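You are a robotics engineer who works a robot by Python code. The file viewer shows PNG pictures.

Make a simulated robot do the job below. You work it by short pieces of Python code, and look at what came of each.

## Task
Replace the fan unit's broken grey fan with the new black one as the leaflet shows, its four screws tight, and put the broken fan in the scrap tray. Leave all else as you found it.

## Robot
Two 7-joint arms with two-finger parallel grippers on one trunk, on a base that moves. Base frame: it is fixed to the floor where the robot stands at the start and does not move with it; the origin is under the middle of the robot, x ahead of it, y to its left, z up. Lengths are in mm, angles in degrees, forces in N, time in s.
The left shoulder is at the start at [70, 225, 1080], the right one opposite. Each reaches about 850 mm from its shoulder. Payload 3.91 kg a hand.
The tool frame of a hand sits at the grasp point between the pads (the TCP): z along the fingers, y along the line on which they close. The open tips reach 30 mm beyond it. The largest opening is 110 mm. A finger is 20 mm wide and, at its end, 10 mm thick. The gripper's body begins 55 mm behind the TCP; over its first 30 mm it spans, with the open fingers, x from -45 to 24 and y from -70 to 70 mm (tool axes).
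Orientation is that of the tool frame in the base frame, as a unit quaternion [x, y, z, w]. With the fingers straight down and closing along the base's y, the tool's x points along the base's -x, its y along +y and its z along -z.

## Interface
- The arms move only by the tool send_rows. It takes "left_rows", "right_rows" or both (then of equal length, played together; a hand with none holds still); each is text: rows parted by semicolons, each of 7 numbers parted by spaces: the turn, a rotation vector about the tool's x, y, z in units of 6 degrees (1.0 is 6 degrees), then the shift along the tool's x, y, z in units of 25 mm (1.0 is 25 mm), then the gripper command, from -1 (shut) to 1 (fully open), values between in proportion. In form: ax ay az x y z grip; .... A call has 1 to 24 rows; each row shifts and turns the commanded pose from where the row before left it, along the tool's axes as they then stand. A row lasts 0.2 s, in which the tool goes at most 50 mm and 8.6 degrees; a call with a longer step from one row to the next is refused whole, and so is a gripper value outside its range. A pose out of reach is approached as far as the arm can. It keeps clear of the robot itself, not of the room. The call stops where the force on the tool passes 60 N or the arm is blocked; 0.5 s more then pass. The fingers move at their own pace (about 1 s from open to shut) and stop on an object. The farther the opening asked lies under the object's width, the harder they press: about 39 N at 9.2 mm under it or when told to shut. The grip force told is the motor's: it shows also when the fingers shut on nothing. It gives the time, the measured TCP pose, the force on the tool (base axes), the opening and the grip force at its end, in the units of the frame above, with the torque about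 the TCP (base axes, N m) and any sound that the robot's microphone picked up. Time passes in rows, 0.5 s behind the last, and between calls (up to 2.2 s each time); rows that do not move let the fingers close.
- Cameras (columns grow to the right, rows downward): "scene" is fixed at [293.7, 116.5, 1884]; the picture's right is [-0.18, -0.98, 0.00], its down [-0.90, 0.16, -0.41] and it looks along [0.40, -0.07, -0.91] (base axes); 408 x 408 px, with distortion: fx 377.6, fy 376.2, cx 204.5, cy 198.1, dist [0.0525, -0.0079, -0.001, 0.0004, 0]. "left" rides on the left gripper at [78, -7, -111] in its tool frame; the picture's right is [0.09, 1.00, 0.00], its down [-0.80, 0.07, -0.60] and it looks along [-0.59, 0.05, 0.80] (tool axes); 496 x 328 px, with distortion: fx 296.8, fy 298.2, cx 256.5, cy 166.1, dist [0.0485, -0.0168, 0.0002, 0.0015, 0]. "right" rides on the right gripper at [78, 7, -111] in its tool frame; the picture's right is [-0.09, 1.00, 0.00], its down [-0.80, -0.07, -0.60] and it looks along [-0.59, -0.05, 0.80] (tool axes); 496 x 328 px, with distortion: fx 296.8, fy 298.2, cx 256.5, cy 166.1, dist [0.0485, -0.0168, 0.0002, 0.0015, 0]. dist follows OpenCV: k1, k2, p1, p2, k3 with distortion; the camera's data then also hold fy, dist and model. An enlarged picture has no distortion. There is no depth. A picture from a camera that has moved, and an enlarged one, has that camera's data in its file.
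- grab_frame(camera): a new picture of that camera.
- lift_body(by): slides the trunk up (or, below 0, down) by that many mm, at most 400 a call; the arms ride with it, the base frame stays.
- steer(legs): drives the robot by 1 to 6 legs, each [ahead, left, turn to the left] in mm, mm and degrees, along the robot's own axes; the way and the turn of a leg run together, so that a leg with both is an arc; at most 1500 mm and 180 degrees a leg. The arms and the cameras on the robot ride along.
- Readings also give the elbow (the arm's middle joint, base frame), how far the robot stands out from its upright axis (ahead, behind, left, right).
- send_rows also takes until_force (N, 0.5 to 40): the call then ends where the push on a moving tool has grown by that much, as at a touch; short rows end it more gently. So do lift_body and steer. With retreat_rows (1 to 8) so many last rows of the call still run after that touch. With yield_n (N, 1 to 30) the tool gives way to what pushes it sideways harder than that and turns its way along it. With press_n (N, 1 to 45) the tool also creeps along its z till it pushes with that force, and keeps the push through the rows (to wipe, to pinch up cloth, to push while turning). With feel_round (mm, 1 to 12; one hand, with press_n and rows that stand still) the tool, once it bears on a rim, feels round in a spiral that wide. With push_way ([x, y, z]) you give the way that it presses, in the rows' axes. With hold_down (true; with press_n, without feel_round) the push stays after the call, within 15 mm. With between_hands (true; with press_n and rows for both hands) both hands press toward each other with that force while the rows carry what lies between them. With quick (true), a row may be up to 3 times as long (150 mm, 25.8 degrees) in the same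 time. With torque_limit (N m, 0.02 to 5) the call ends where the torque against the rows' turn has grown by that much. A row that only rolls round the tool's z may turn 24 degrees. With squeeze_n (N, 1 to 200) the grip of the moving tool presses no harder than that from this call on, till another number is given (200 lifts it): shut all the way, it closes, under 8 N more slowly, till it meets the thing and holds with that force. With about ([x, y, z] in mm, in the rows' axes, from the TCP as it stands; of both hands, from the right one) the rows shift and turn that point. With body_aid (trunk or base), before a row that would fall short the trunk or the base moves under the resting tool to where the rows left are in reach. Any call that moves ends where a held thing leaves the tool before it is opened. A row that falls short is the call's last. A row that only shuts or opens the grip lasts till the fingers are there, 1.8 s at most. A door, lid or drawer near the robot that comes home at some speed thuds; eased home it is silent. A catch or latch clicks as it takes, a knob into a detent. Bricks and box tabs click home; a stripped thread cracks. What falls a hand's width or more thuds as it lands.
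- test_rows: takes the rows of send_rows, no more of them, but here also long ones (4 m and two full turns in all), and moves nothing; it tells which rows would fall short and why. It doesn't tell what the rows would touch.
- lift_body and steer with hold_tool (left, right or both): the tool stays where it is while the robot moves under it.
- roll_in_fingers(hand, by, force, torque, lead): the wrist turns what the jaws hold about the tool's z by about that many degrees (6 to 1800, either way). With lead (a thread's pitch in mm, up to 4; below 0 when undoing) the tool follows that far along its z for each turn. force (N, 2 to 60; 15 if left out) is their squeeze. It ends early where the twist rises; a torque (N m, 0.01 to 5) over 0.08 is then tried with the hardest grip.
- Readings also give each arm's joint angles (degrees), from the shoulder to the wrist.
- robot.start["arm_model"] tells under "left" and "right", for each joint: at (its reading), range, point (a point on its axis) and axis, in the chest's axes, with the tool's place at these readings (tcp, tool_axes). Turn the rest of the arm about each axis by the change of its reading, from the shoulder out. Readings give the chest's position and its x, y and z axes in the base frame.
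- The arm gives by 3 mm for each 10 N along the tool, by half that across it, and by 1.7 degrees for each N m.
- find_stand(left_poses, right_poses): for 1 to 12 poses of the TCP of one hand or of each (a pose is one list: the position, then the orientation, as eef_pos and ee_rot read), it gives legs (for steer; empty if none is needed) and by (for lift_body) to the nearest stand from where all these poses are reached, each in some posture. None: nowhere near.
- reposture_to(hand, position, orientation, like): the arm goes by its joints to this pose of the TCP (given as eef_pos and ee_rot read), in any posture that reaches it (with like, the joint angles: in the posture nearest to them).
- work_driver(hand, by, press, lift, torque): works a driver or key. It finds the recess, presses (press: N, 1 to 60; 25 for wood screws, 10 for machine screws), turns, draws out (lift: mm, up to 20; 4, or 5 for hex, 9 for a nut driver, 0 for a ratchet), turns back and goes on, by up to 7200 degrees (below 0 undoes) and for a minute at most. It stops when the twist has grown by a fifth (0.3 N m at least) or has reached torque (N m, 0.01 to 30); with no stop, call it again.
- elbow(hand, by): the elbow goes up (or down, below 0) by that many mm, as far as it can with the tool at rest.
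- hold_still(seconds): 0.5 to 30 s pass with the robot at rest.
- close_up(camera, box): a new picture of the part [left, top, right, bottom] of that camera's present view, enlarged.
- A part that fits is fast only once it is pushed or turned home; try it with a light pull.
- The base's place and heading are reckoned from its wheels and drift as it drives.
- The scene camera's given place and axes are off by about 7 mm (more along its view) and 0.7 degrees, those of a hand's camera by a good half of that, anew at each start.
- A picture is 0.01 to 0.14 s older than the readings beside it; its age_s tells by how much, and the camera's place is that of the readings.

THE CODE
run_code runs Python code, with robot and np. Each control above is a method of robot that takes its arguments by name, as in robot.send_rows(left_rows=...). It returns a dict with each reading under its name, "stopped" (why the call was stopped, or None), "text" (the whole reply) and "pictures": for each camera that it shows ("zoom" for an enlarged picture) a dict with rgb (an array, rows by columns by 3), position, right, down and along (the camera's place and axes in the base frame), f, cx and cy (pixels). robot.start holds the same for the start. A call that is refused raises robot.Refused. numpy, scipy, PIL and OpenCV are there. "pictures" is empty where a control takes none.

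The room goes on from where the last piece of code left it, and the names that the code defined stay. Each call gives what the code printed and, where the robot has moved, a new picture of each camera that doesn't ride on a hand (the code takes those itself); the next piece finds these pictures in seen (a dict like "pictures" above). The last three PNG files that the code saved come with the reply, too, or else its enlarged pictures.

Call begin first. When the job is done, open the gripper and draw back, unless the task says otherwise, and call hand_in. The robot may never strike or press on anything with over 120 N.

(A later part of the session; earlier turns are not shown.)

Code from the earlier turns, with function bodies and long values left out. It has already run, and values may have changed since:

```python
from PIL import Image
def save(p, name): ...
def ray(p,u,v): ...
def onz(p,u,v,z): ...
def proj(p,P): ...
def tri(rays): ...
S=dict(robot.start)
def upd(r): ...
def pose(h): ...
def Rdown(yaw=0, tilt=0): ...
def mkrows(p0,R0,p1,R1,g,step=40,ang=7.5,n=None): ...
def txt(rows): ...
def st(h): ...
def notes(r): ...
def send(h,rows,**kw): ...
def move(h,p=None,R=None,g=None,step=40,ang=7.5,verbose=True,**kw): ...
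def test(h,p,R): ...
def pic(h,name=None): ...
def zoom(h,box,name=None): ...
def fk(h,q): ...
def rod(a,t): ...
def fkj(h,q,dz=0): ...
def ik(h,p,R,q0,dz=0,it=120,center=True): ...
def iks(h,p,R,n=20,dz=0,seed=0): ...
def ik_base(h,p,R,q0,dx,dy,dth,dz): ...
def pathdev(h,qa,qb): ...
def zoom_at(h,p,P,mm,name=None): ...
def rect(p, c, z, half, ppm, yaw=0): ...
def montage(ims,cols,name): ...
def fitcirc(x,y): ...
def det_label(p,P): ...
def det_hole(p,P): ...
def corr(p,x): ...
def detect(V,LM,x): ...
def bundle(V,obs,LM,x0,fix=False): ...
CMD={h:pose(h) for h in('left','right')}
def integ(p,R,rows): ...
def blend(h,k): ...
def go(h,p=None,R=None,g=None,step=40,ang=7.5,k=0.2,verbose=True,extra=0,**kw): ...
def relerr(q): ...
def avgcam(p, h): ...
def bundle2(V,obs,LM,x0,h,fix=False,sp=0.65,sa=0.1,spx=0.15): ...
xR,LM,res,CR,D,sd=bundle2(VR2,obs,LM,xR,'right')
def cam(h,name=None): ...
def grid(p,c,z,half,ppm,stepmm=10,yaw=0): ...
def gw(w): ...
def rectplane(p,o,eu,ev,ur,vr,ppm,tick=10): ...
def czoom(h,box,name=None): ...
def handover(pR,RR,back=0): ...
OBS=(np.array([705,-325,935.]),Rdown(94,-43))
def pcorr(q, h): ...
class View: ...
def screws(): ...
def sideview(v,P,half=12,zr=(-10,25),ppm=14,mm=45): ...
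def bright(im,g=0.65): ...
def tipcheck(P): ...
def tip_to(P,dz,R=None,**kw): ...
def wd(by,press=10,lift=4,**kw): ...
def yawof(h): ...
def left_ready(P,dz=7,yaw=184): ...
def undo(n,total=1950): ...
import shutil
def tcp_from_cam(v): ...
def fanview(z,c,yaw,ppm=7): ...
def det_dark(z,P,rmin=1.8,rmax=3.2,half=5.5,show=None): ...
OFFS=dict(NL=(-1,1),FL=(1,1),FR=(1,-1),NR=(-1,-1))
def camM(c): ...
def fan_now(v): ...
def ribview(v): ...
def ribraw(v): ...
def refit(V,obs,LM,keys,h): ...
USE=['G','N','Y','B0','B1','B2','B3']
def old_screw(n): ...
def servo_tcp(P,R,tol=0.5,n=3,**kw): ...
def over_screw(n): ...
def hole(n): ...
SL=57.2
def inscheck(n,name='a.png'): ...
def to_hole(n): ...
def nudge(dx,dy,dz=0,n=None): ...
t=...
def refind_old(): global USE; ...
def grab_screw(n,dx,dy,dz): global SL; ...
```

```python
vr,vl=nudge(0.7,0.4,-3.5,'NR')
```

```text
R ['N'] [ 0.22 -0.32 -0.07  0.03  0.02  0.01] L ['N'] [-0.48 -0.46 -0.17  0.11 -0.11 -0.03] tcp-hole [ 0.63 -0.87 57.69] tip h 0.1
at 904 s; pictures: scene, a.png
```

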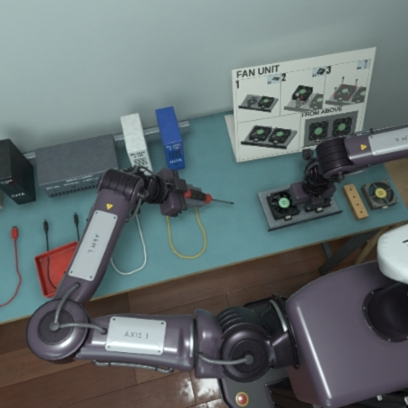

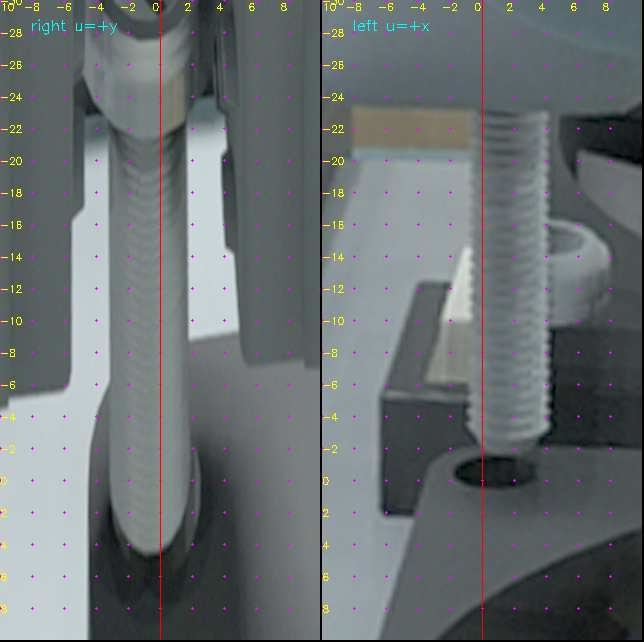

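```python
def insert(n,dx,dy):
    t,R=CMD['right']; go('right',t+[dx,dy,0],k=0,verbose=False)
    t,R=CMD['right']; r=go('right',t+[0,0,-8],k=0,step=1,until_force=3)
    if r['stopped']: inscheck(n); return False
    t,R=CMD['right']; r=go('right',[t[0],t[1],868.5],k=0,step=1.5,until_force=3)
    if pose('right')[0][2]<873:
        go('right',g=gw(22),extra=1,verbose=False)
        t,R=CMD['right']; go('right',[t[0],t[1],900],step=6,verbose=False); inscheck(n); return True
    inscheck(n); return False
print(insert('NR',-0.3,0.3))
```

```text
go right at [ 673.3 -235.8  888.3] err [ 1.58 -0.04  1.01] [ 0.07  0.15 -0.31] F [-0.1, -0.4, 0.3] w 7.7 stopped None []
go right at [ 672.9 -234.5  869.5] err [1.18 1.26 1.  ] [ 0.07  0.15 -0.19] F [0.4, -0.4, 1.2] w 7.7 stopped None []
R ['N'] [ 0.54 -0.1   0.08  0.01  0.05  0.02] L ['N'] [-0.5  -0.48 -0.17  0.11 -0.11 -0.03] tcp-hole [ 0.96  0.03 64.97] tip h 7.4
True
at 912 s; pictures: scene, a.png
```

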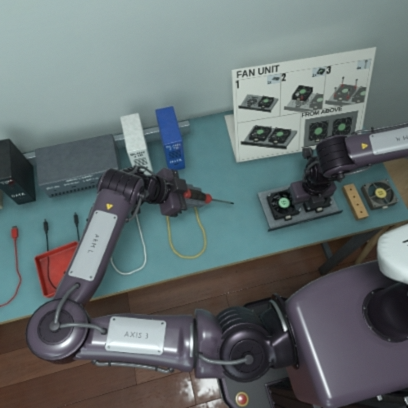

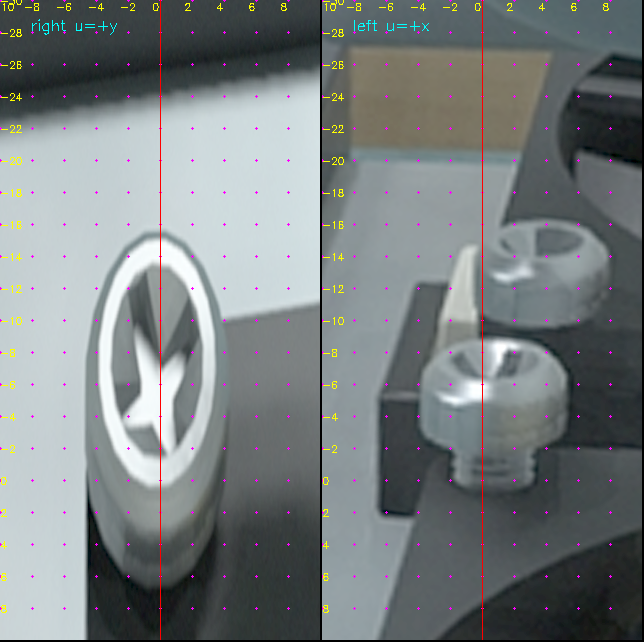

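```python
v=refind_old()
go('left',[680,80,995],Rdown(274,-49),verbose=False)
v=over_screw('FR')
```

```text
old fan moved [0.18 0.06 0.  ] ['B0']
['B0', 'B1'] [-0.33  0.85  0.18]
go right at [ 728.6 -530.3  855.8] err [ 0.22  0.81 -0.  ] [ 0.   -0.11  0.01] F [-0.6, 0.4, 0.0] w 21.7 stopped None []
['B0', 'B1'] tcp-target [-0.21  1.87  0.44]
at 921 s; pictures: scene, a.png
```

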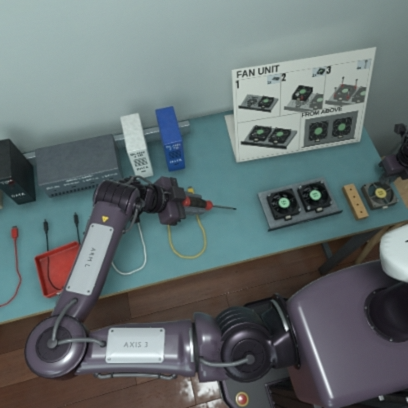

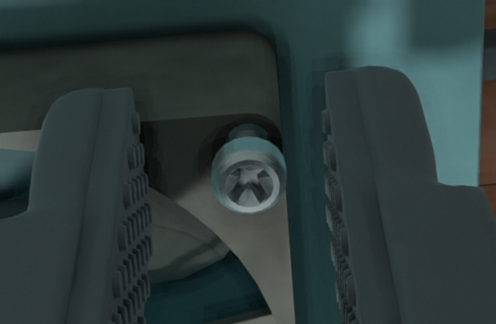

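```python
if grab_screw('FR',0,-1.1,0): vr,vl=to_hole('FR')
```

```text
right p [ 728.8 -530.7  856. ] z [-0.002, -0.0, -1.0] y [0.07, -0.998, -0.0] F [0.4, 0.4, 0.3] T [0.01, 0.02, -0.01] w 7.7 gf 30.7 J [112.4, 69.2, -129.6, 103.5, -70.1, 3.3, -57.5] t 922.9
grip at [-0.04  0.96 32.37]
go right at [ 728.2 -529.6  898.2] err [-0.18  2.61  0.4 ] [-0.    0.11  0.01] F [0.5, -0.7, -0.1] w 7.7 stopped None []
['G'] [-0.75  0.52 -0.5 ]
go right at [ 745.4 -228.8  899.5] err [2.09 0.52 0.63] [-0.   -0.    0.01] F [0.5, 1.0, 0.7] w 7.7 stopped None []
R ['G'] [ 0.54  0.44 -0.15 -0.04  0.06  0.02] L [] [0. 0. 0. 0. 0. 0.] tcp-hole [ 1.47  0.02 62.61] tip h 4.9
at 933 s; pictures: scene, b.png, a.png
```

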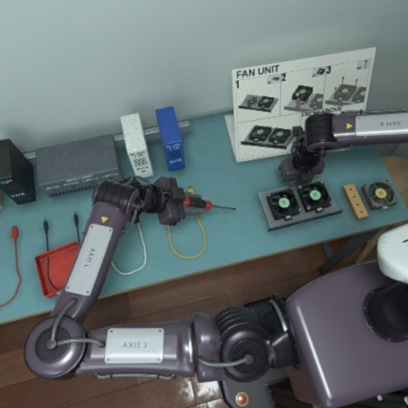

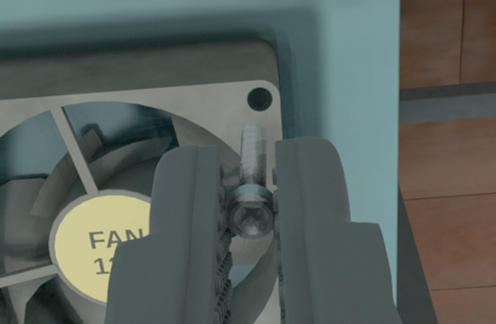

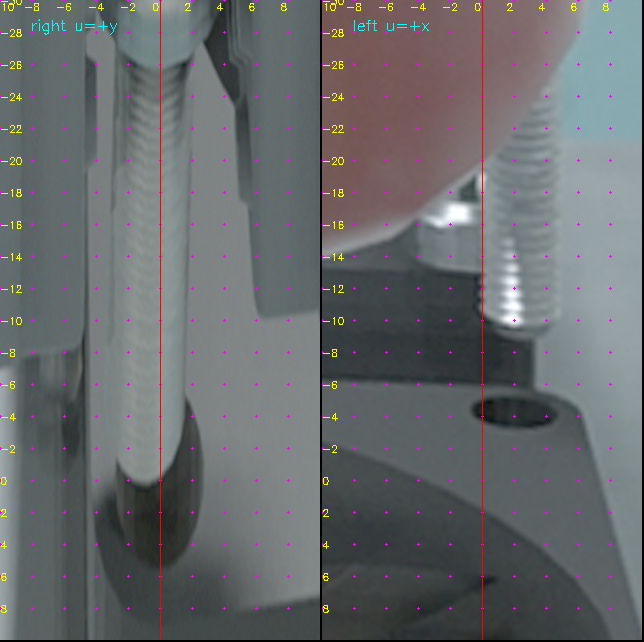

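```python
vr,vl=nudge(-0.1,0.5,-3,'FR')
```

```text
R ['G'] [-0.78  0.    0.28 -0.   -0.09 -0.01] L [] [0. 0. 0. 0. 0. 0.] tcp-hole [ 1.7   1.72 58.84] tip h 1.2
at 934 s; pictures: scene, a.png
```

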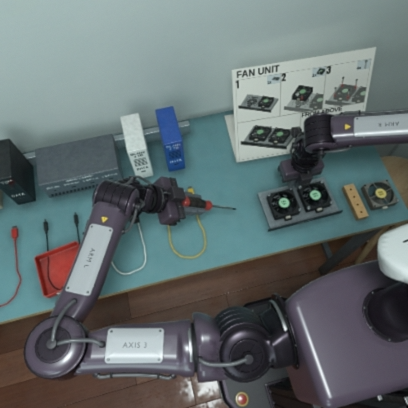

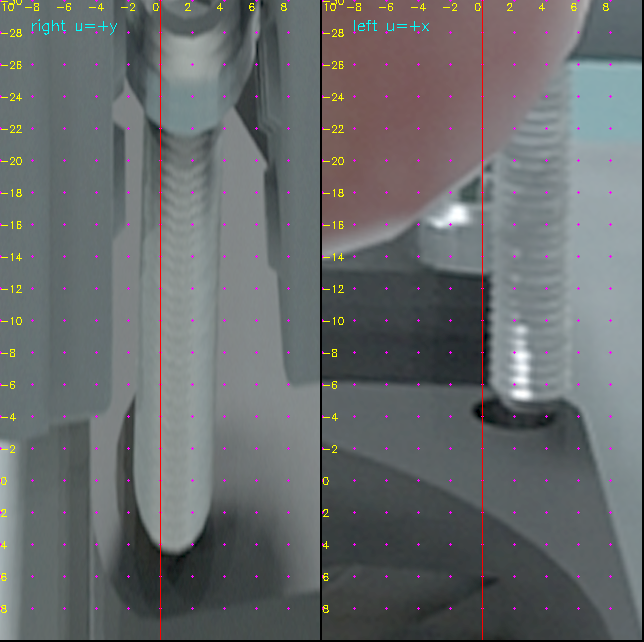

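```python
vr,vl=nudge(-0.4,-0.4,0,'FR')
```

```text
R ['G'] [-0.23  0.25  0.1  -0.03 -0.03  0.01] L [] [0. 0. 0. 0. 0. 0.] tcp-hole [ 0.93  0.81 58.34] tip h 0.7
at 934 s; pictures: scene, a.png
```

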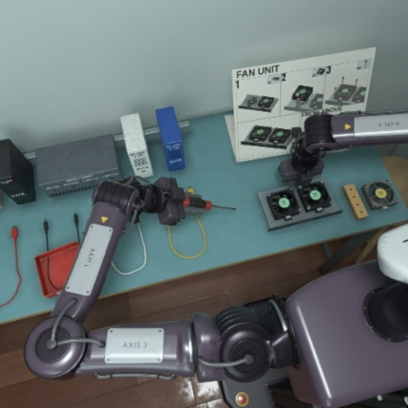

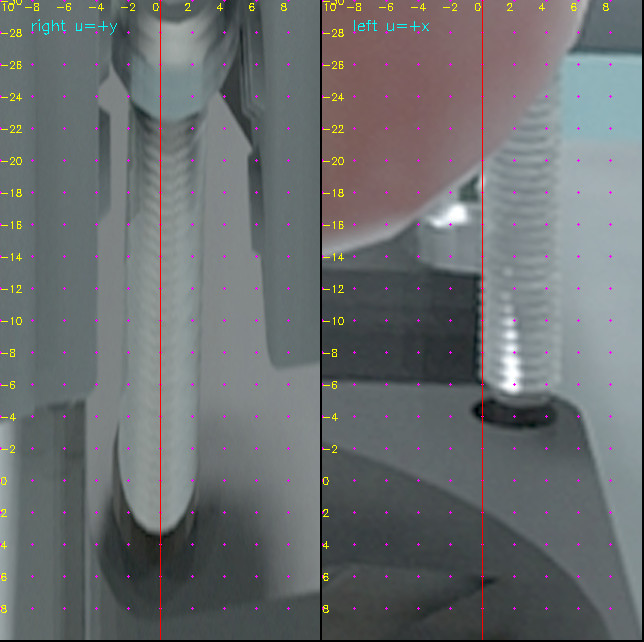

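```python
print(insert('FR',0,0))
```

```text
go right at [ 744.7 -228.9  888.3] err [1.89 0.32 0.43] [-0.   -0.    0.01] F [-0.1, -0.9, 0.1] w 7.7 stopped None []
go right at [ 744.4 -229.6  868.9] err [ 1.59 -0.38  0.4 ] [-0.   -0.    0.01] F [0.5, 0.9, 2.0] w 7.7 stopped None []
R ['G'] [ 0.14 -0.01 -0.05  0.    0.02  0.  ] L [] [0. 0. 0. 0. 0. 0.] tcp-hole [-0.49  0.97 63.56] tip h 5.9
True
at 942 s; pictures: scene, a.png
```

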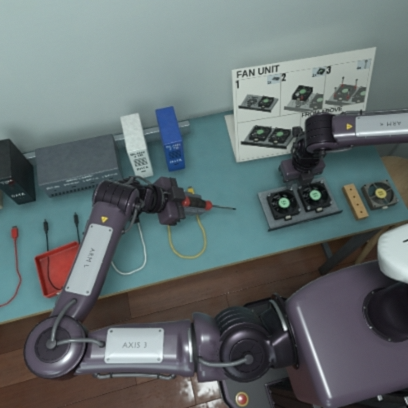

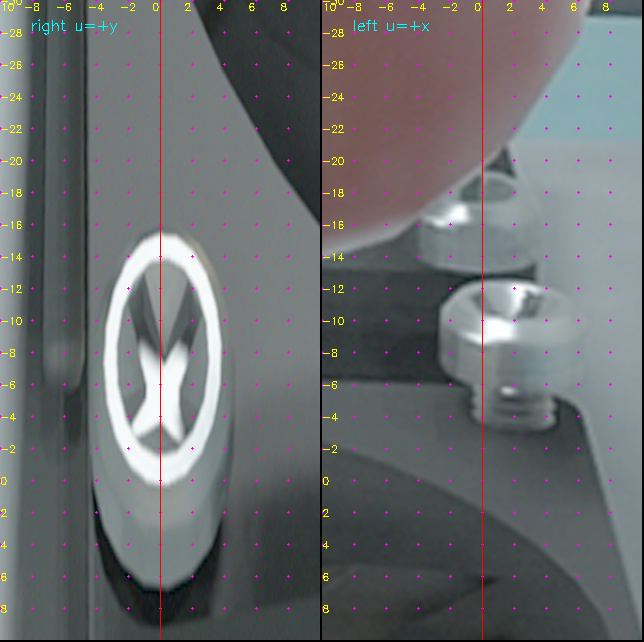

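```python
v=refind_old()
go('left',[700,80,995],Rdown(274,-47),verbose=False)
v=over_screw('NR')
```

```text
old fan moved [-0.64 -0.19  0.  ] ['B0']
['Y', 'B1', 'B2', 'B3'] [-0.09 -0.86  0.84]
go right at [ 657.6 -536.3  855. ] err [ 1.19  0.9  -0.72] [ 0.12 -0.11 -0.1 ] F [-0.2, 0.6, -0.4] w 22.0 stopped stopped in row 6 (right hand): the force on the tool changed by as much as was asked; the commanded pose now lies on the row's line, as far along as the tool got ["stopped in row 6 (right hand): the force on the tool changed by as much as was asked; the commanded pose now lies on the row's line, as far along as the tool got"]
['Y', 'B2', 'B3'] tcp-target [0.88 0.15 0.38]
at 951 s; pictures: scene, a.png
```

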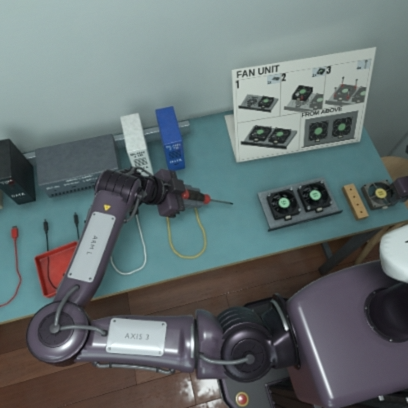

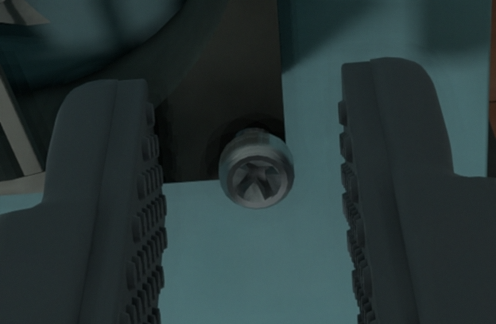

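```python
if grab_screw('NR',-0.3,-0.2,0.6): vr,vl=to_hole('NL')
```

```text
right p [ 657.8 -536.   855.4] z [0.0, 0.0, -1.0] y [0.068, -0.998, 0.0] F [-0.2, 1.0, -0.4] T [0.0, 0.0, -0.02] w 8.0 gf 30.0 J [116.7, 83.6, -130.9, 117.2, -75.8, -4.0, -57.6] t 952.4
grip at [ 0.78 -0.58 32.13]
go right at [ 656.9 -537.1  898.1] err [-0.4 -0.6  0.5] [-0.12  0.11 -0.  ] F [-0.3, 0.3, 0.4] w 8.0 stopped None []
['N'] [-0.17 -0.79 -1.17]
go right at [ 667.2 -165.   898.8] err [0.97 0.11 0.53] [-0.08  0.05 -0.06] F [-0.6, -0.2, -0.2] w 8.0 stopped None []
R ['N'] [-0.13  0.23  0.13 -0.02 -0.01 -0.  ] L ['N'] [-0.19 -0.43 -0.14  0.1  -0.04 -0.01] tcp-hole [ 0.56  0.05 61.57] tip h 4.1
at 962 s; pictures: scene, b.png, a.png
```

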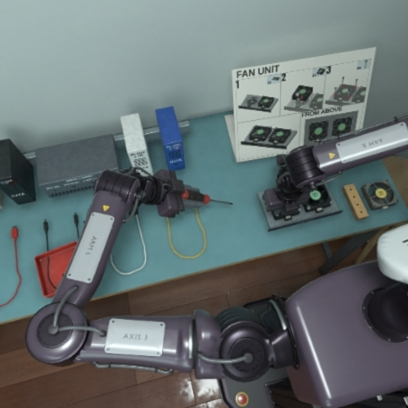

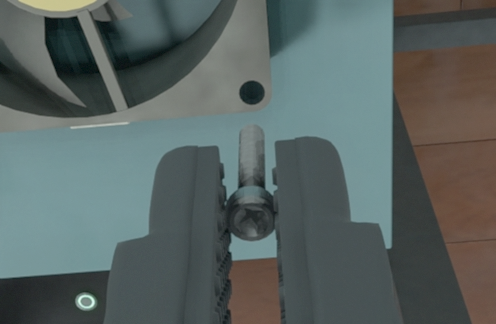

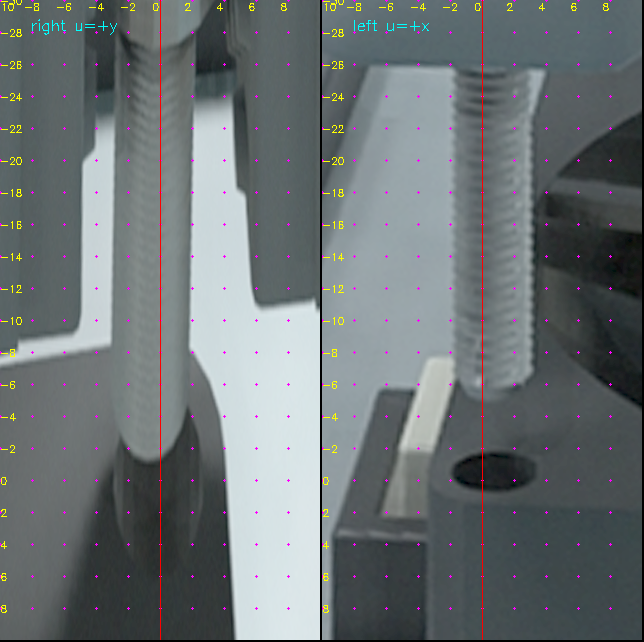

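```python
vr,vl=nudge(0,0.3,-2.8,'NL')
```

```text
R ['N'] [ 0.5   0.31  0.03 -0.03  0.04  0.02] L ['N'] [-0.19 -0.45 -0.15  0.11 -0.04 -0.01] tcp-hole [-0.02 -0.77 57.99] tip h 0.6
at 963 s; pictures: scene, a.png
```

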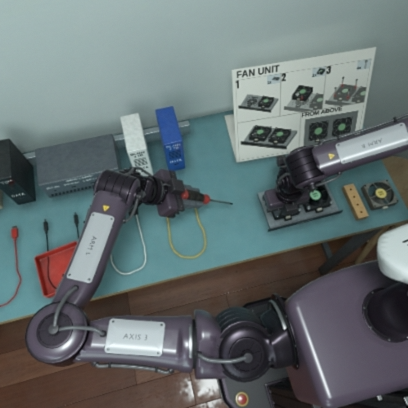

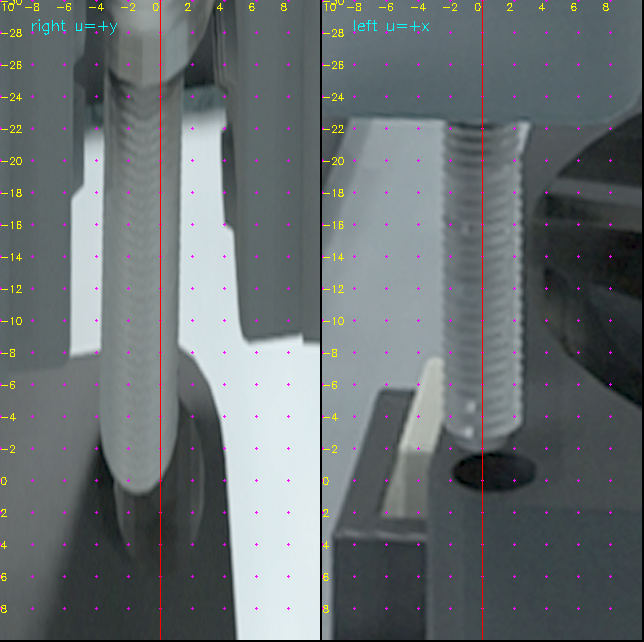

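```python
vr,vl=nudge(0.4,0.8,0,'NL')
```

```text
R ['N'] [-0.1   0.33  0.16 -0.03 -0.01  0.  ] L ['N'] [-0.19 -0.43 -0.14  0.1  -0.04 -0.01] tcp-hole [ 0.7   0.94 57.34] tip h -0.1
at 964 s; pictures: scene, a.png
```

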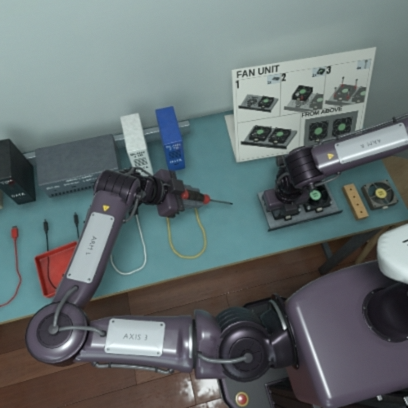

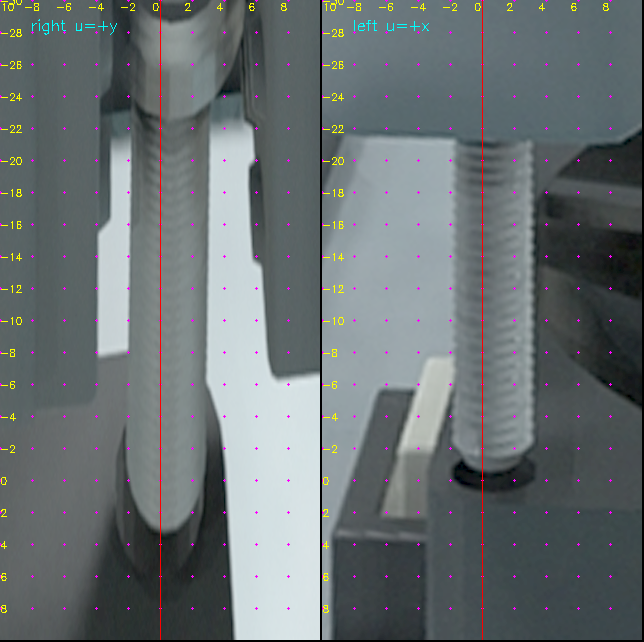

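```python
ok=insert('NL',0,0); print(ok)
if ok:
    shutil.copy('a.png','b.png')
    t,R=CMD['right']; go('right',[t[0],t[1],950],step=15,verbose=False)
    go('right',[705,-340,960],Rdown(94,-20),g=1,verbose=False)
    go('right',*OBS,extra=1)
    go('left',[690,-40,1060],Rdown(230),verbose=False); st('left')
    USE=['G','N','B0','B1','B2','B3']
    SC={n:hole(n)+[0.2,0,2.5] for n in OFFS}
    left_ready(SC['NL'],dz=11); tipcheck(SC['NL'])
```

```text
go right at [ 667.3 -163.8  887.3] err [ 0.67  0.21 -0.17] [ 0.04 -0.06 -0.06] F [0.0, -0.1, 0.0] w 8.0 stopped None []
go right at [ 669.4 -163.4  868.9] err [2.77 0.61 0.4 ] [ 0.04 -0.06 -0.06] F [-1.3, -2.2, 0.9] w 8.0 stopped stopped in row 13 (right hand): the force on the tool changed by as much as was asked; the commanded pose now lies on the row's line, as far along as the tool got ["stopped in row 13 (right hand): the force on the tool changed by as much as was asked; the commanded pose now lies on the row's line, as far along as the tool got"]
R ['N'] [ 0.25  0.56  0.19 -0.05  0.02  0.02] L ['N'] [-0.33 -0.35 -0.13  0.09 -0.08 -0.02] tcp-hole [ 1.88  0.76 62.92] tip h 5.5
True
go right at [ 702.8 -326.7  934.3] err [-2.2 -1.7 -0.7] [0.11 0.01 0.19] F [-0.5, 0.5, -0.5] w 109.9 stopped None []
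left p [ 691.   -39.4 1060.6] z [-0.006, -0.001, -1.0] y [0.77, -0.639, -0.004] F [0.3, -0.6, 0.0] T [-0.02, 0.02, 0.02] w 28.9 gf 38.9 J [136.5, 28.9, -118.1, 111.3, -72.3, 36.2, 34.1] t 980.1
go left at [ 668.4 -164.4 1017. ] err [2.19 0.33 1.5 ] [0.11 0.23 0.13] F [-0.5, 0.3, -1.3] w 28.9 stopped None []
left p [ 668.4 -164.4 1017. ] z [-0.004, 0.002, -1.0] y [0.072, -0.997, -0.002] F [-0.5, 0.3, -1.3] T [0.02, 0.01, 0.0] w 28.9 gf 38.4 J [131.9, 9.2, -114.8, 108.3, -60.3, 33.9, 8.9] t 984.3
['B3'] [-0.11  0.15  0.11 -0.03 -0.03  0.02] ['G', 'N'] [-0.24 -0.48 -0.32  0.02 -0.15  0.02]
at 984 s; pictures: scene, b.png, a.png
```

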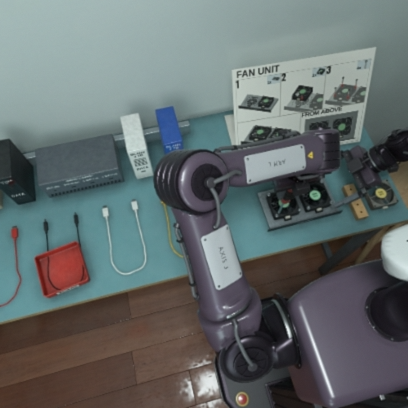

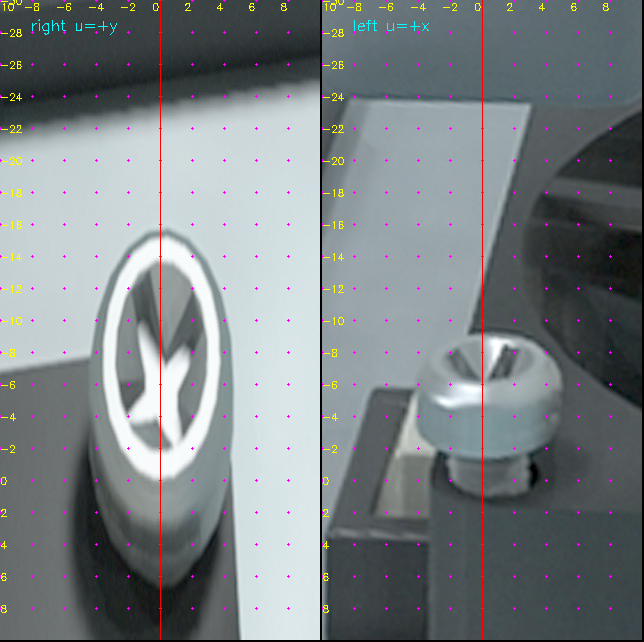

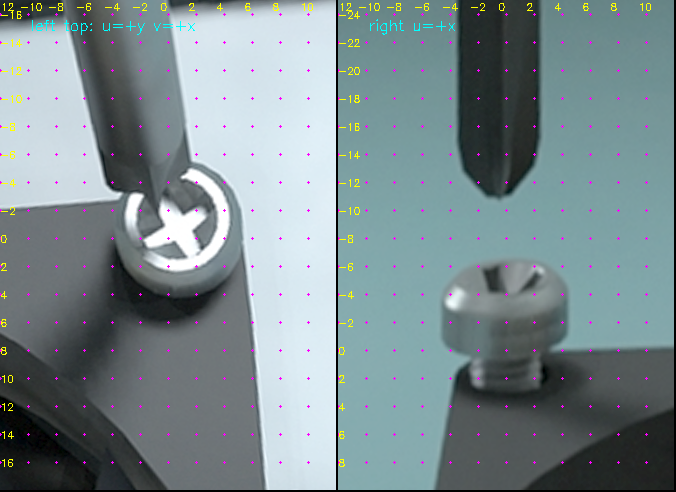

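```python
t,R=CMD['left']; go('left',t+[0.3,0.8,0],k=0)
r=wd(720); tipcheck(SC['NL'])
```

```text
go left at [ 666.4 -164.5 1014.9] err [-0.55 -0.63 -0.9 ] [0.09 0.19 0.1 ] F [0.9, 0.3, -1.0] w 28.9 stopped None []
WD None | turned: 719.0 | sim 53 s wall 90 s
left p [ 666.5 -162.7 1006.2] z [0.001, 0.007, -1.0] y [0.717, -0.697, -0.004] F [-0.6, 0.3, -1.1] T [-0.01, -0.02, -0.03] w 28.9 gf 38.6 J [129.6, 9.6, -113.7, 108.6, -62.1, 31.6, 50.4] t 1038.3
['G', 'N', 'B0', 'B1'] [ 0.88  1.06  1.17  0.03 -0.09 -0.03] ['G', 'N'] [-0.38 -0.49 -0.49  0.01 -0.09 -0.  ]
at 1038 s; pictures: scene, a.png
```

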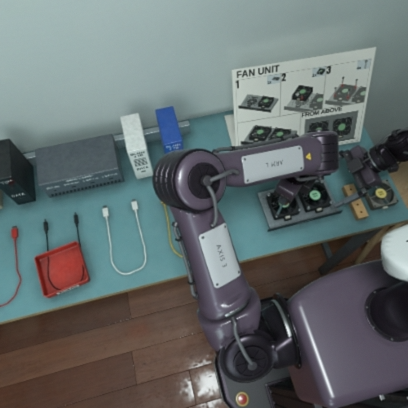

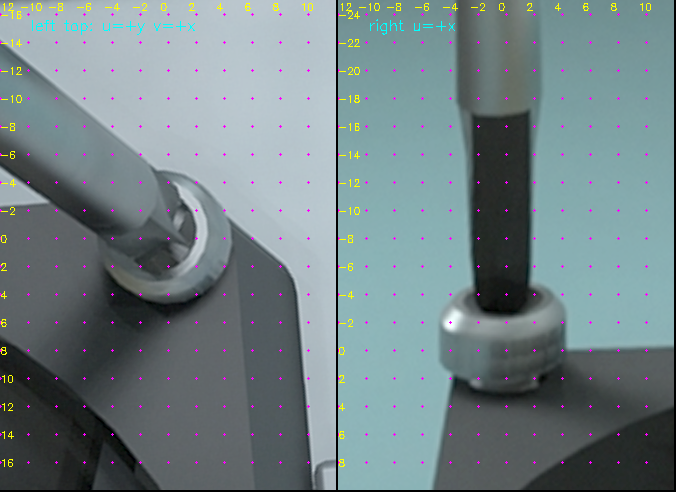

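```python
left_ready(SC['FR']+[0.3,0.3,0],dz=11); tipcheck(SC['FR'])
```

```text
go left at [ 743.8 -230.5 1015.1] err [-0.29 -1.21 -0.4 ] [-0.35  0.22  0.24] F [-0.5, 0.4, -0.8] w 28.9 stopped None []
left p [ 743.8 -230.5 1015.1] z [-0.004, -0.006, -1.0] y [0.074, -0.997, 0.006] F [-0.5, 0.4, -0.8] T [0.0, 0.01, 0.01] w 28.9 gf 38.6 J [130.9, -8.3, -123.3, 83.4, -53.8, 44.4, 4.1] t 1042.3
['G', 'N', 'B1', 'B2', 'B3'] [ 0.9  -0.69  0.71  0.08 -0.07  0.06] ['G', 'N'] [-0.38 -0.43 -0.22  0.05 -0.05 -0.01]
at 1042 s; pictures: scene, a.png
```

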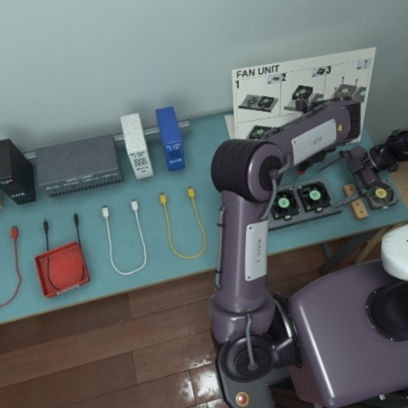

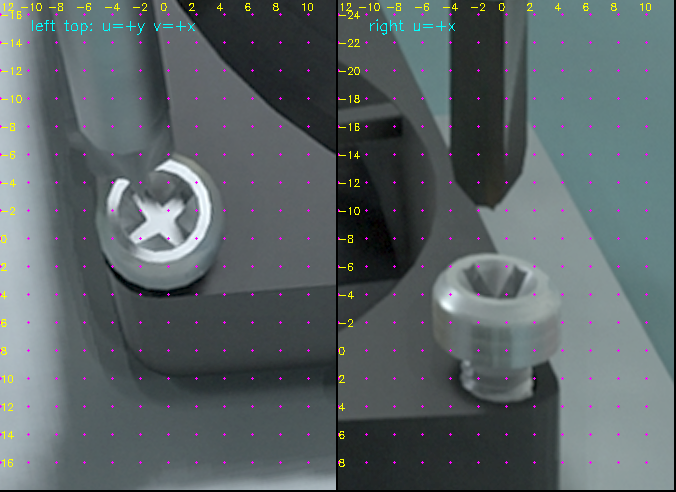

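```python
t,R=CMD['left']; go('left',t+[0.4,1.0,0.5],k=0)
r=wd(720); tipcheck(SC['FR']); shutil.copy('a.png','b.png')
if not r['stopped']:
    left_ready(SC['FL']+[0.3,0.3,0],dz=11); tipcheck(SC['FL'])
```

```text
go left at [ 744.2 -229.5 1015.6] err [-0.23 -0.96 -0.32] [-0.28  0.17  0.19] F [0.2, 0.1, -1.0] w 28.9 stopped None []
WD None | turned: 718.0 | sim 60 s wall 102 s
left p [ 742.6 -227.7 1006.8] z [0.009, -0.006, -1.0] y [-0.411, -0.912, 0.002] F [-0.8, -0.2, 0.0] T [-0.04, -0.03, -0.03] w 28.9 gf 38.9 J [138.8, -12.6, -134.4, 88.4, -32.0, 47.7, -10.5] t 1102.8
['G', 'B1', 'B2', 'B3'] [ 1.22 -0.72  0.76 -0.03 -0.08  0.13] ['G', 'N'] [-0.36 -0.43 -0.25  0.05 -0.04 -0.01]
go left at [ 737.8 -157.2 1015.3] err [ 0.07  0.88 -0.2 ] [-0.23 -0.01  0.01] F [1.1, 0.8, -0.1] w 28.9 stopped None []
left p [ 737.8 -157.2 1015.3] z [0.0, -0.004, -1.0] y [0.07, -0.998, 0.004] F [1.1, 0.8, -0.1] T [-0.02, 0.02, 0.03] w 28.9 gf 39.7 J [135.6, 2.0, -128.7, 95.9, -48.6, 41.6, 3.3] t 1106.5
['G', 'N', 'B0', 'B1', 'B2', 'B3'] [ 1.3  -0.14  0.69 -0.03 -0.09 -0.04] ['G', 'N'] [-0.45 -0.38 -0.23  0.05 -0.01 -0.02]
at 1106 s; pictures: scene, b.png, a.png
```

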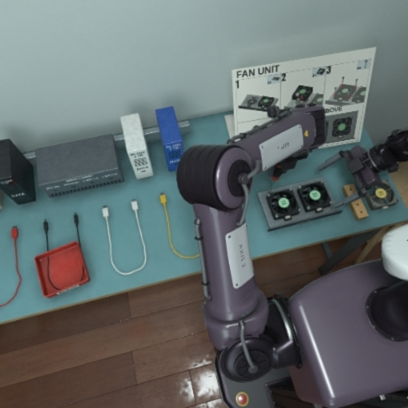

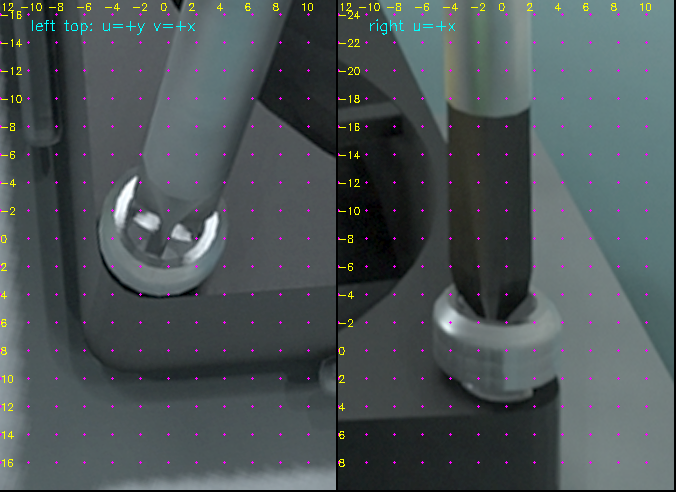

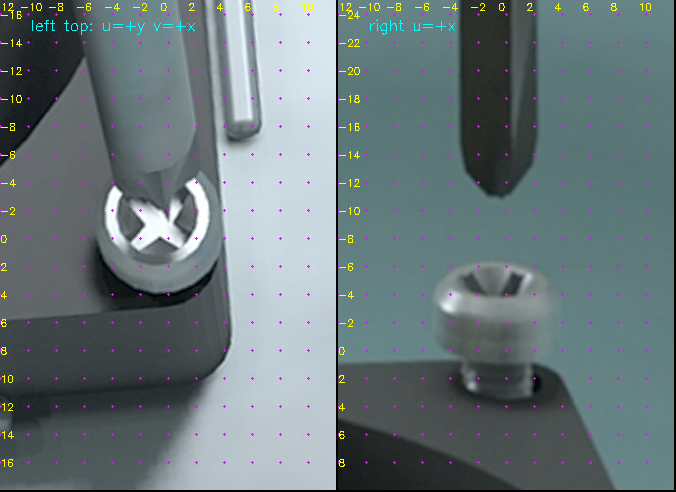

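```python
r=wd(720); tipcheck(SC['FL']); shutil.copy('a.png','b.png')
if not r['stopped']:
    left_ready(SC['NR']+[0.3,0.3,0],dz=11); tipcheck(SC['NR'])
```

```text
WD None | turned: 718.0 | sim 56 s wall 92 s
left p [ 737.1 -156.7 1006.5] z [0.005, 0.004, -1.0] y [0.712, -0.702, 0.0] F [-0.1, 0.1, -0.9] T [-0.08, -0.02, 0.01] w 28.9 gf 39.1 J [128.6, 5.1, -121.0, 94.3, -60.3, 35.8, 39.5] t 1162.3
[] [0. 0. 0. 0. 0. 0.] ['G', 'N'] [-0.46 -0.39 -0.18  0.06 -0.   -0.03]
go left at [ 672.6 -235.9 1016. ] err [-0.27 -0.25  0.5 ] [ 0.   -0.11  0.36] F [-0.5, -0.2, -0.6] w 28.9 stopped None []
left p [ 672.6 -235.9 1016. ] z [0.002, 0.0, -1.0] y [0.076, -0.997, 0.0] F [-0.5, -0.2, -0.6] T [0.02, 0.0, -0.01] w 28.9 gf 38.8 J [134.0, -4.3, -116.1, 98.2, -53.7, 39.1, 15.1] t 1166.5
['B0', 'B1', 'B2', 'B3'] [-0.19  0.45  0.19 -0.08 -0.04  0.03] ['G', 'N'] [-0.86 -0.29 -0.21  0.07  0.08 -0.07]
at 1166 s; pictures: scene, b.png, a.png
```

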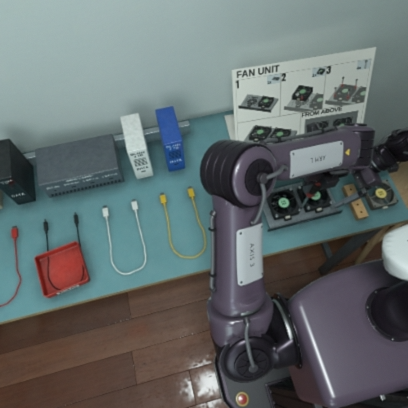

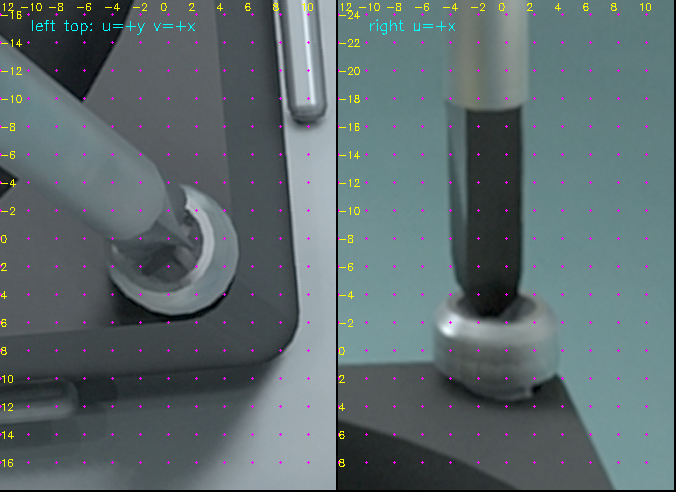

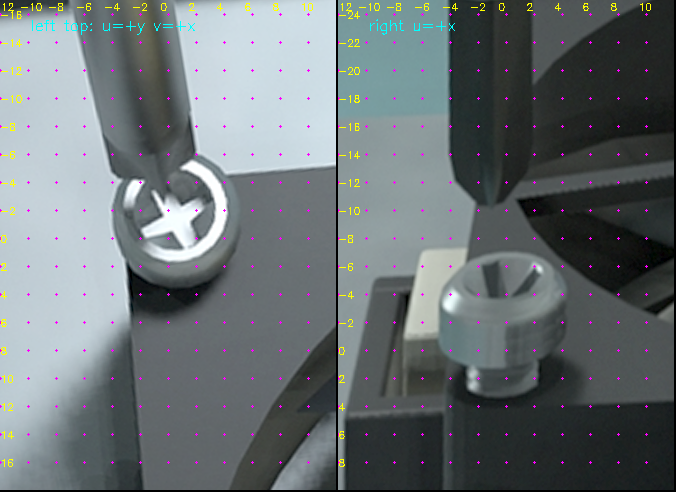

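```python
t,R=CMD['left']; go('left',t+[0.7,0.5,0],k=0)
ims=[]
for i in range(3):
    r=wd(1800); print(r['text'][-700:] if r['stopped'] else ''); ims.append(bright(sideview(View('right'),SC['NR'])))
    if r['stopped'] or '|' in notes(r): break
montage(ims,3,'a.png')
```

```text
go left at [ 673.7 -235.4 1016.5] err [ 0.18 -0.2   0.9 ] [ 0.   -0.09  0.29] F [-0.4, -0.5, -0.5] w 28.9 stopped None []
WD None | turned: 761.0 | sim 64 s wall 104 s
left p [ 672.7 -233.2 1009.8] z [-0.004, -0.007, -1.0] y [-0.984, -0.178, 0.005] F [0.0, -0.4, -1.4] T [-0.01, 0.02, 0.03] w 28.9 gf 39.2 J [142.8, -8.0, -125.7, 101.2, -35.3, 43.1, -59.8] t 1230.9

WD None | turned: 911.0 | sim 54 s wall 92 s
left p [ 671.9 -235.4 1007.9] z [0.0, -0.007, -1.0] y [-0.866, -0.5, 0.003] F [0.1, 0.1, -0.4] T [-0.02, -0.02, -0.03] w 28.9 gf 38.9 J [143.0, -8.7, -126.1, 101.1, -34.5, 43.0, -39.5] t 1285.1

WD the twist has grown | turned: 29.0 | stopped: the twist has grown | sim 7 s wall 11 s
left p [ 674.4 -235.8 1003.3] z [-0.002, 0.01, -1.0] y [0.941, -0.339, -0.006] F [-0.1, 0.8, -0.2] T [0.09, 0.01, 0.0] w 28.9 gf 39.0 J [127.0, -3.4, -111.4, 96.1, -62.7, 34.3, 76.6] t 1291.7
t angles: [127.0, -3.4, -111.4, 96.1, -62.7, 34.3, 76.6]
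left_elbow: [567.3, 28.7, 1356.1]
right_eef_pos: [703.2, -327.4, 933.5]
right_ee_rot: [0.681, -0.633, -0.269, -0.25]
right_wrist_force: [0.5, 0.9, -0.4]
right_ft_torque: [0.0, 0.02, 0.01]
right_gripper_width: 109.9
right_finger_force: 0.1
right_joint angles: [100.4, 73.6, -110.8, 116.5, -47.5, 28.4, 49.7]
right_elbow: [474.1, -675.7, 1195.5]
trunk travel left (down, up): [-678.0, 262.0]
robot x, y, heading: [269.3, -182.1, 4.1]
stands out: [493.0, 265.0, 282.0, 582.0]
chest position: [272.5, -184.1, 1181.4]
chest axes: [[0.9973, 0.0731, -0.004], [-0.0731, 0.9973, 0.002], [0.0041, -0.0017, 1.0]]
turned: 29.0
stopped: the twist has grown
at 1292 s; pictures: scene, a.png
```

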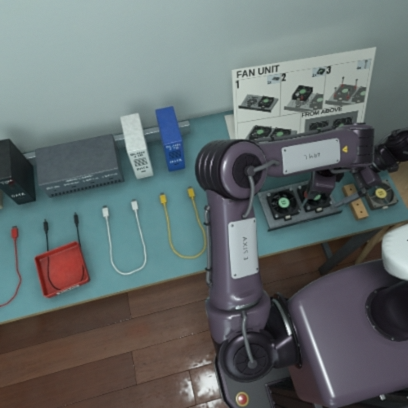

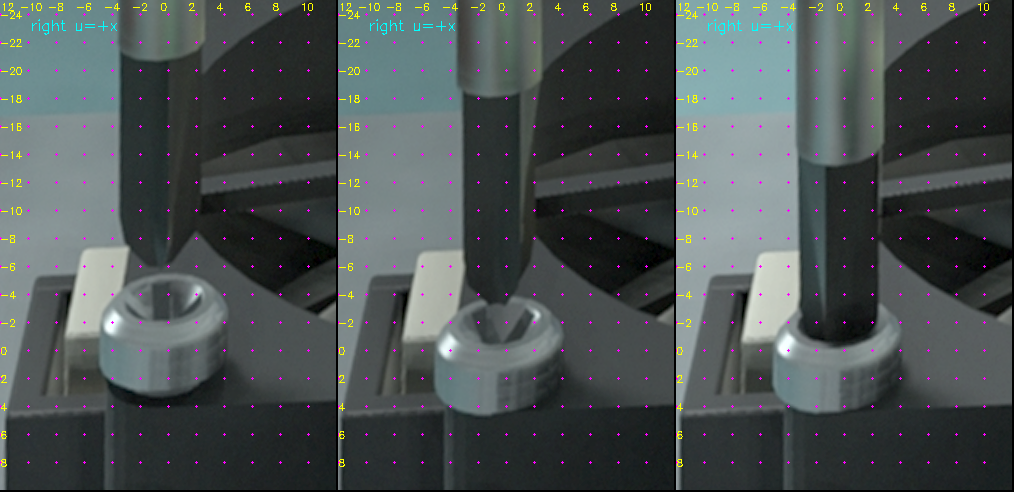

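```python
def tz():
    p,R=pose('left'); return float(np.array(S['left_ft_torque'])@R.as_matrix()[:,2]), float(np.array(S['left_wrist_force'])@R.as_matrix()[:,2])
def myaw():
    y=pose('left')[1].as_matrix()[:,1]; return (np.degrees(np.arctan2(-y[0],y[1])))%360
def headpic(n): return bright(sideview(View('right'),SC[n],half=8,zr=(-7,10),ppm=20,mm=20))
ims=[headpic('NR')]
r=send('left',[[0,0,0,0,0,0,-1]]*6,press_n=15,hold_down=True); print(r['stopped'],notes(r),tz(),myaw())
for i in range(12):
    r=send('left',[[0,0,0.33,0,0,0,-1],[0,0,0,0,0,0,-1],[0,0,0,0,0,0,-1]],press_n=15,hold_down=True); T,F=tz(); print(i,'T %.2f F %.1f yaw %.1f z %.1f'%(T,F,myaw(),pose('left')[0][2]),r['stopped'],[n for n in notes(r).split(' | ') if 'joints allow' not in n])
    if abs(T)>0.42 or r['stopped']: break
ims.append(headpic('NR')); montage(ims,2,'a.png')
```

```text
None left joints allow a turn about the tool's z of: [150.0, -100.0] (-0.008569887560471112, -13.497671431042187) 250.05119438837244
0 T -0.07 F -13.0 yaw 248.7 z 1003.2 None []
1 T -0.18 F -13.2 yaw 246.7 z 1003.2 None []
2 T -0.37 F -15.5 yaw 244.7 z 1003.2 None []
3 T -0.40 F -15.3 yaw 243.0 z 1003.2 None []
4 T -0.13 F -15.4 yaw 240.7 z 1003.7 None []
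5 T -0.21 F -15.1 yaw 238.8 z 1003.0 None []
6 T -0.25 F -13.0 yaw 237.1 z 1003.0 None []
7 T -0.25 F -12.2 yaw 234.8 z 1003.8 None []
8 T -0.27 F -12.9 yaw 232.7 z 1003.8 None []
9 T -0.29 F -12.8 yaw 231.1 z 1003.0 None []
10 T -0.35 F -14.8 yaw 228.9 z 1003.0 None []
11 T -0.33 F -13.1 yaw 227.3 z 1004.0 None []
at 1303 s; pictures: scene, a.png
```

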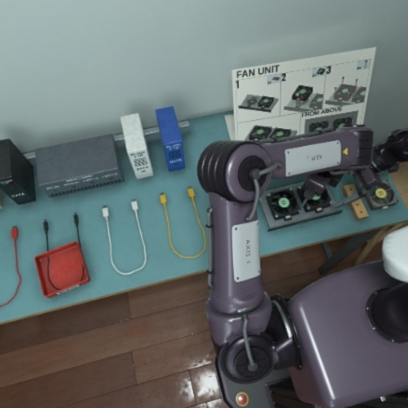

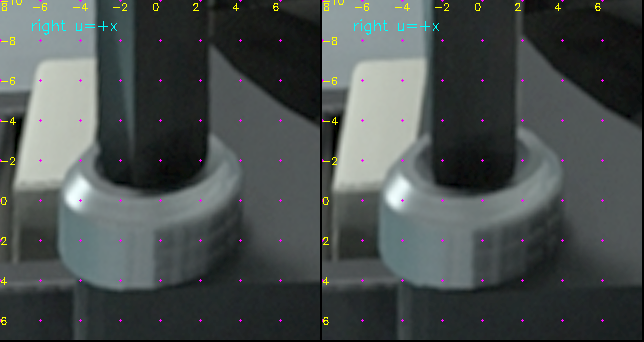

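```python
vr=View('right'); print(vr.used,vr.x); vl=View('left'); print(vl.used,vl.x)
c=cam('right')
for k in('G','N'):
    d=det_label(c,LM[k]); print(k, onz(c,*d[0],LM[k][2])-LM[k] if d else None)
st('left')
montage([vl.c['rgb'],vr.c['rgb'],zoom('left',[190,30,330,210])['rgb'],zoom('scene',[250,160,380,250])['rgb']],2,'a.png')
```

```text
['G', 'N'] [-0.52 -0.5  -0.54  0.06  0.13 -0.05]
['G', 'B0', 'B1', 'B2'] [ 0.43 -0.08 -0.05 -0.01 -0.02 -0.01]
G [-0.15  1.52  0.  ]
N [0.19 2.21 0.  ]
left p [ 672.9 -236.8 1004. ] z [0.002, 0.005, -1.0] y [0.735, -0.678, -0.002] F [-0.6, 0.5, 13.1] T [0.09, 0.06, 0.33] w 28.9 gf 39.2 J [129.2, -4.0, -113.7, 96.8, -58.9, 35.6, 55.4] t 1303.1
at 1303 s; pictures: a.png
```

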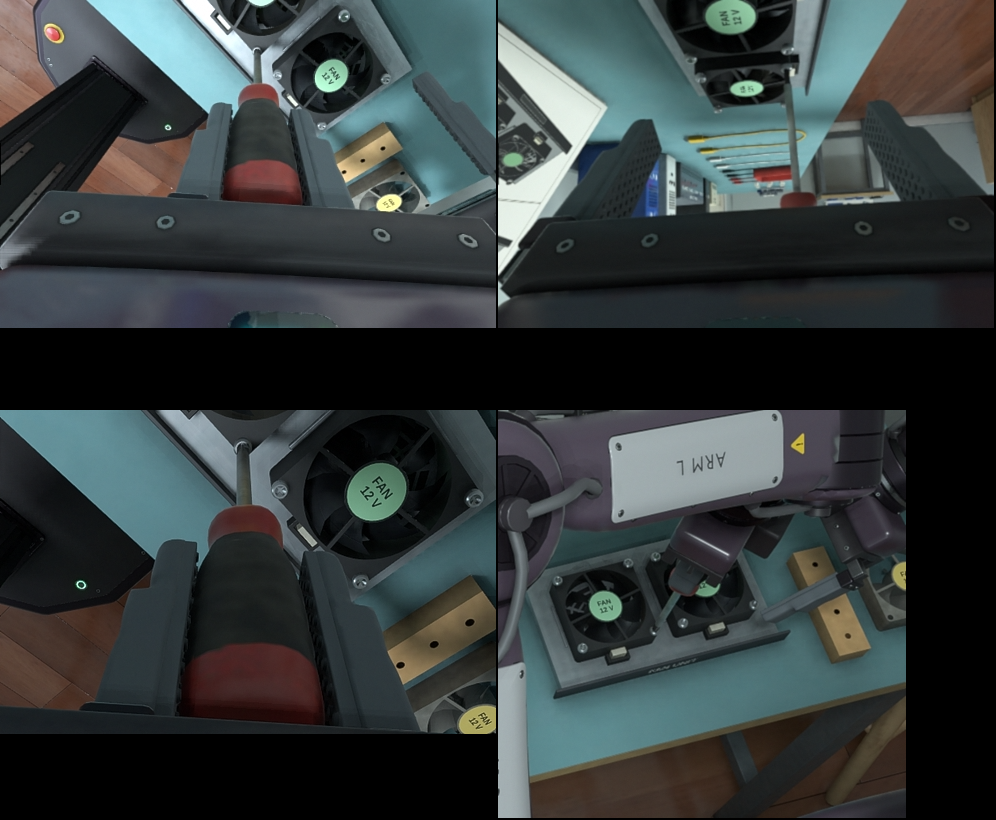

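```python
def snug(target,nmax=14,stepdeg=2,press=18):
    out=[]
    for i in range(nmax):
        r=send('left',[[0,0,stepdeg/6,0,0,0,-1],[0,0,0,0,0,0,-1],[0,0,0,0,0,0,-1]],press_n=press,hold_down=True); T,F=tz()
        msg=[n for n in notes(r).split(' | ') if 'joints allow' not in n and n]
        print(i,'T %.2f F %.1f yaw %.1f z %.1f'%(-T,-F,myaw(),pose('left')[0][2]),S['left_wrist_force'][:2],r['stopped'] or '',msg or ''); out.append(-T)
        if -T>target or r['stopped'] or msg: break
    CMD['left']=pose('left'); return out
o=snug(0.5,12)
Image.fromarray(headpic('NR')).save('a.png')
```

```text
0 T 0.29 F 18.1 yaw 225.2 z 1003.8 [-1.0, 1.5]  
1 T 0.39 F 16.9 yaw 223.2 z 1003.3 [-0.3, 0.7]  
2 T 0.31 F 17.9 yaw 220.9 z 1002.8 [-2.1, 1.5]  
3 T 0.16 F 16.2 yaw 219.2 z 1004.6 [-0.4, 1.3]  
4 T 0.29 F 16.8 yaw 217.0 z 1003.7 [-0.5, 0.0]  
5 T 0.44 F 17.9 yaw 215.4 z 1003.4 [-1.0, 0.6]  
6 T 0.94 F 16.3 yaw 214.4 z 1003.5 [-0.9, 0.7]
at 1309 s; pictures: scene, a.png
```

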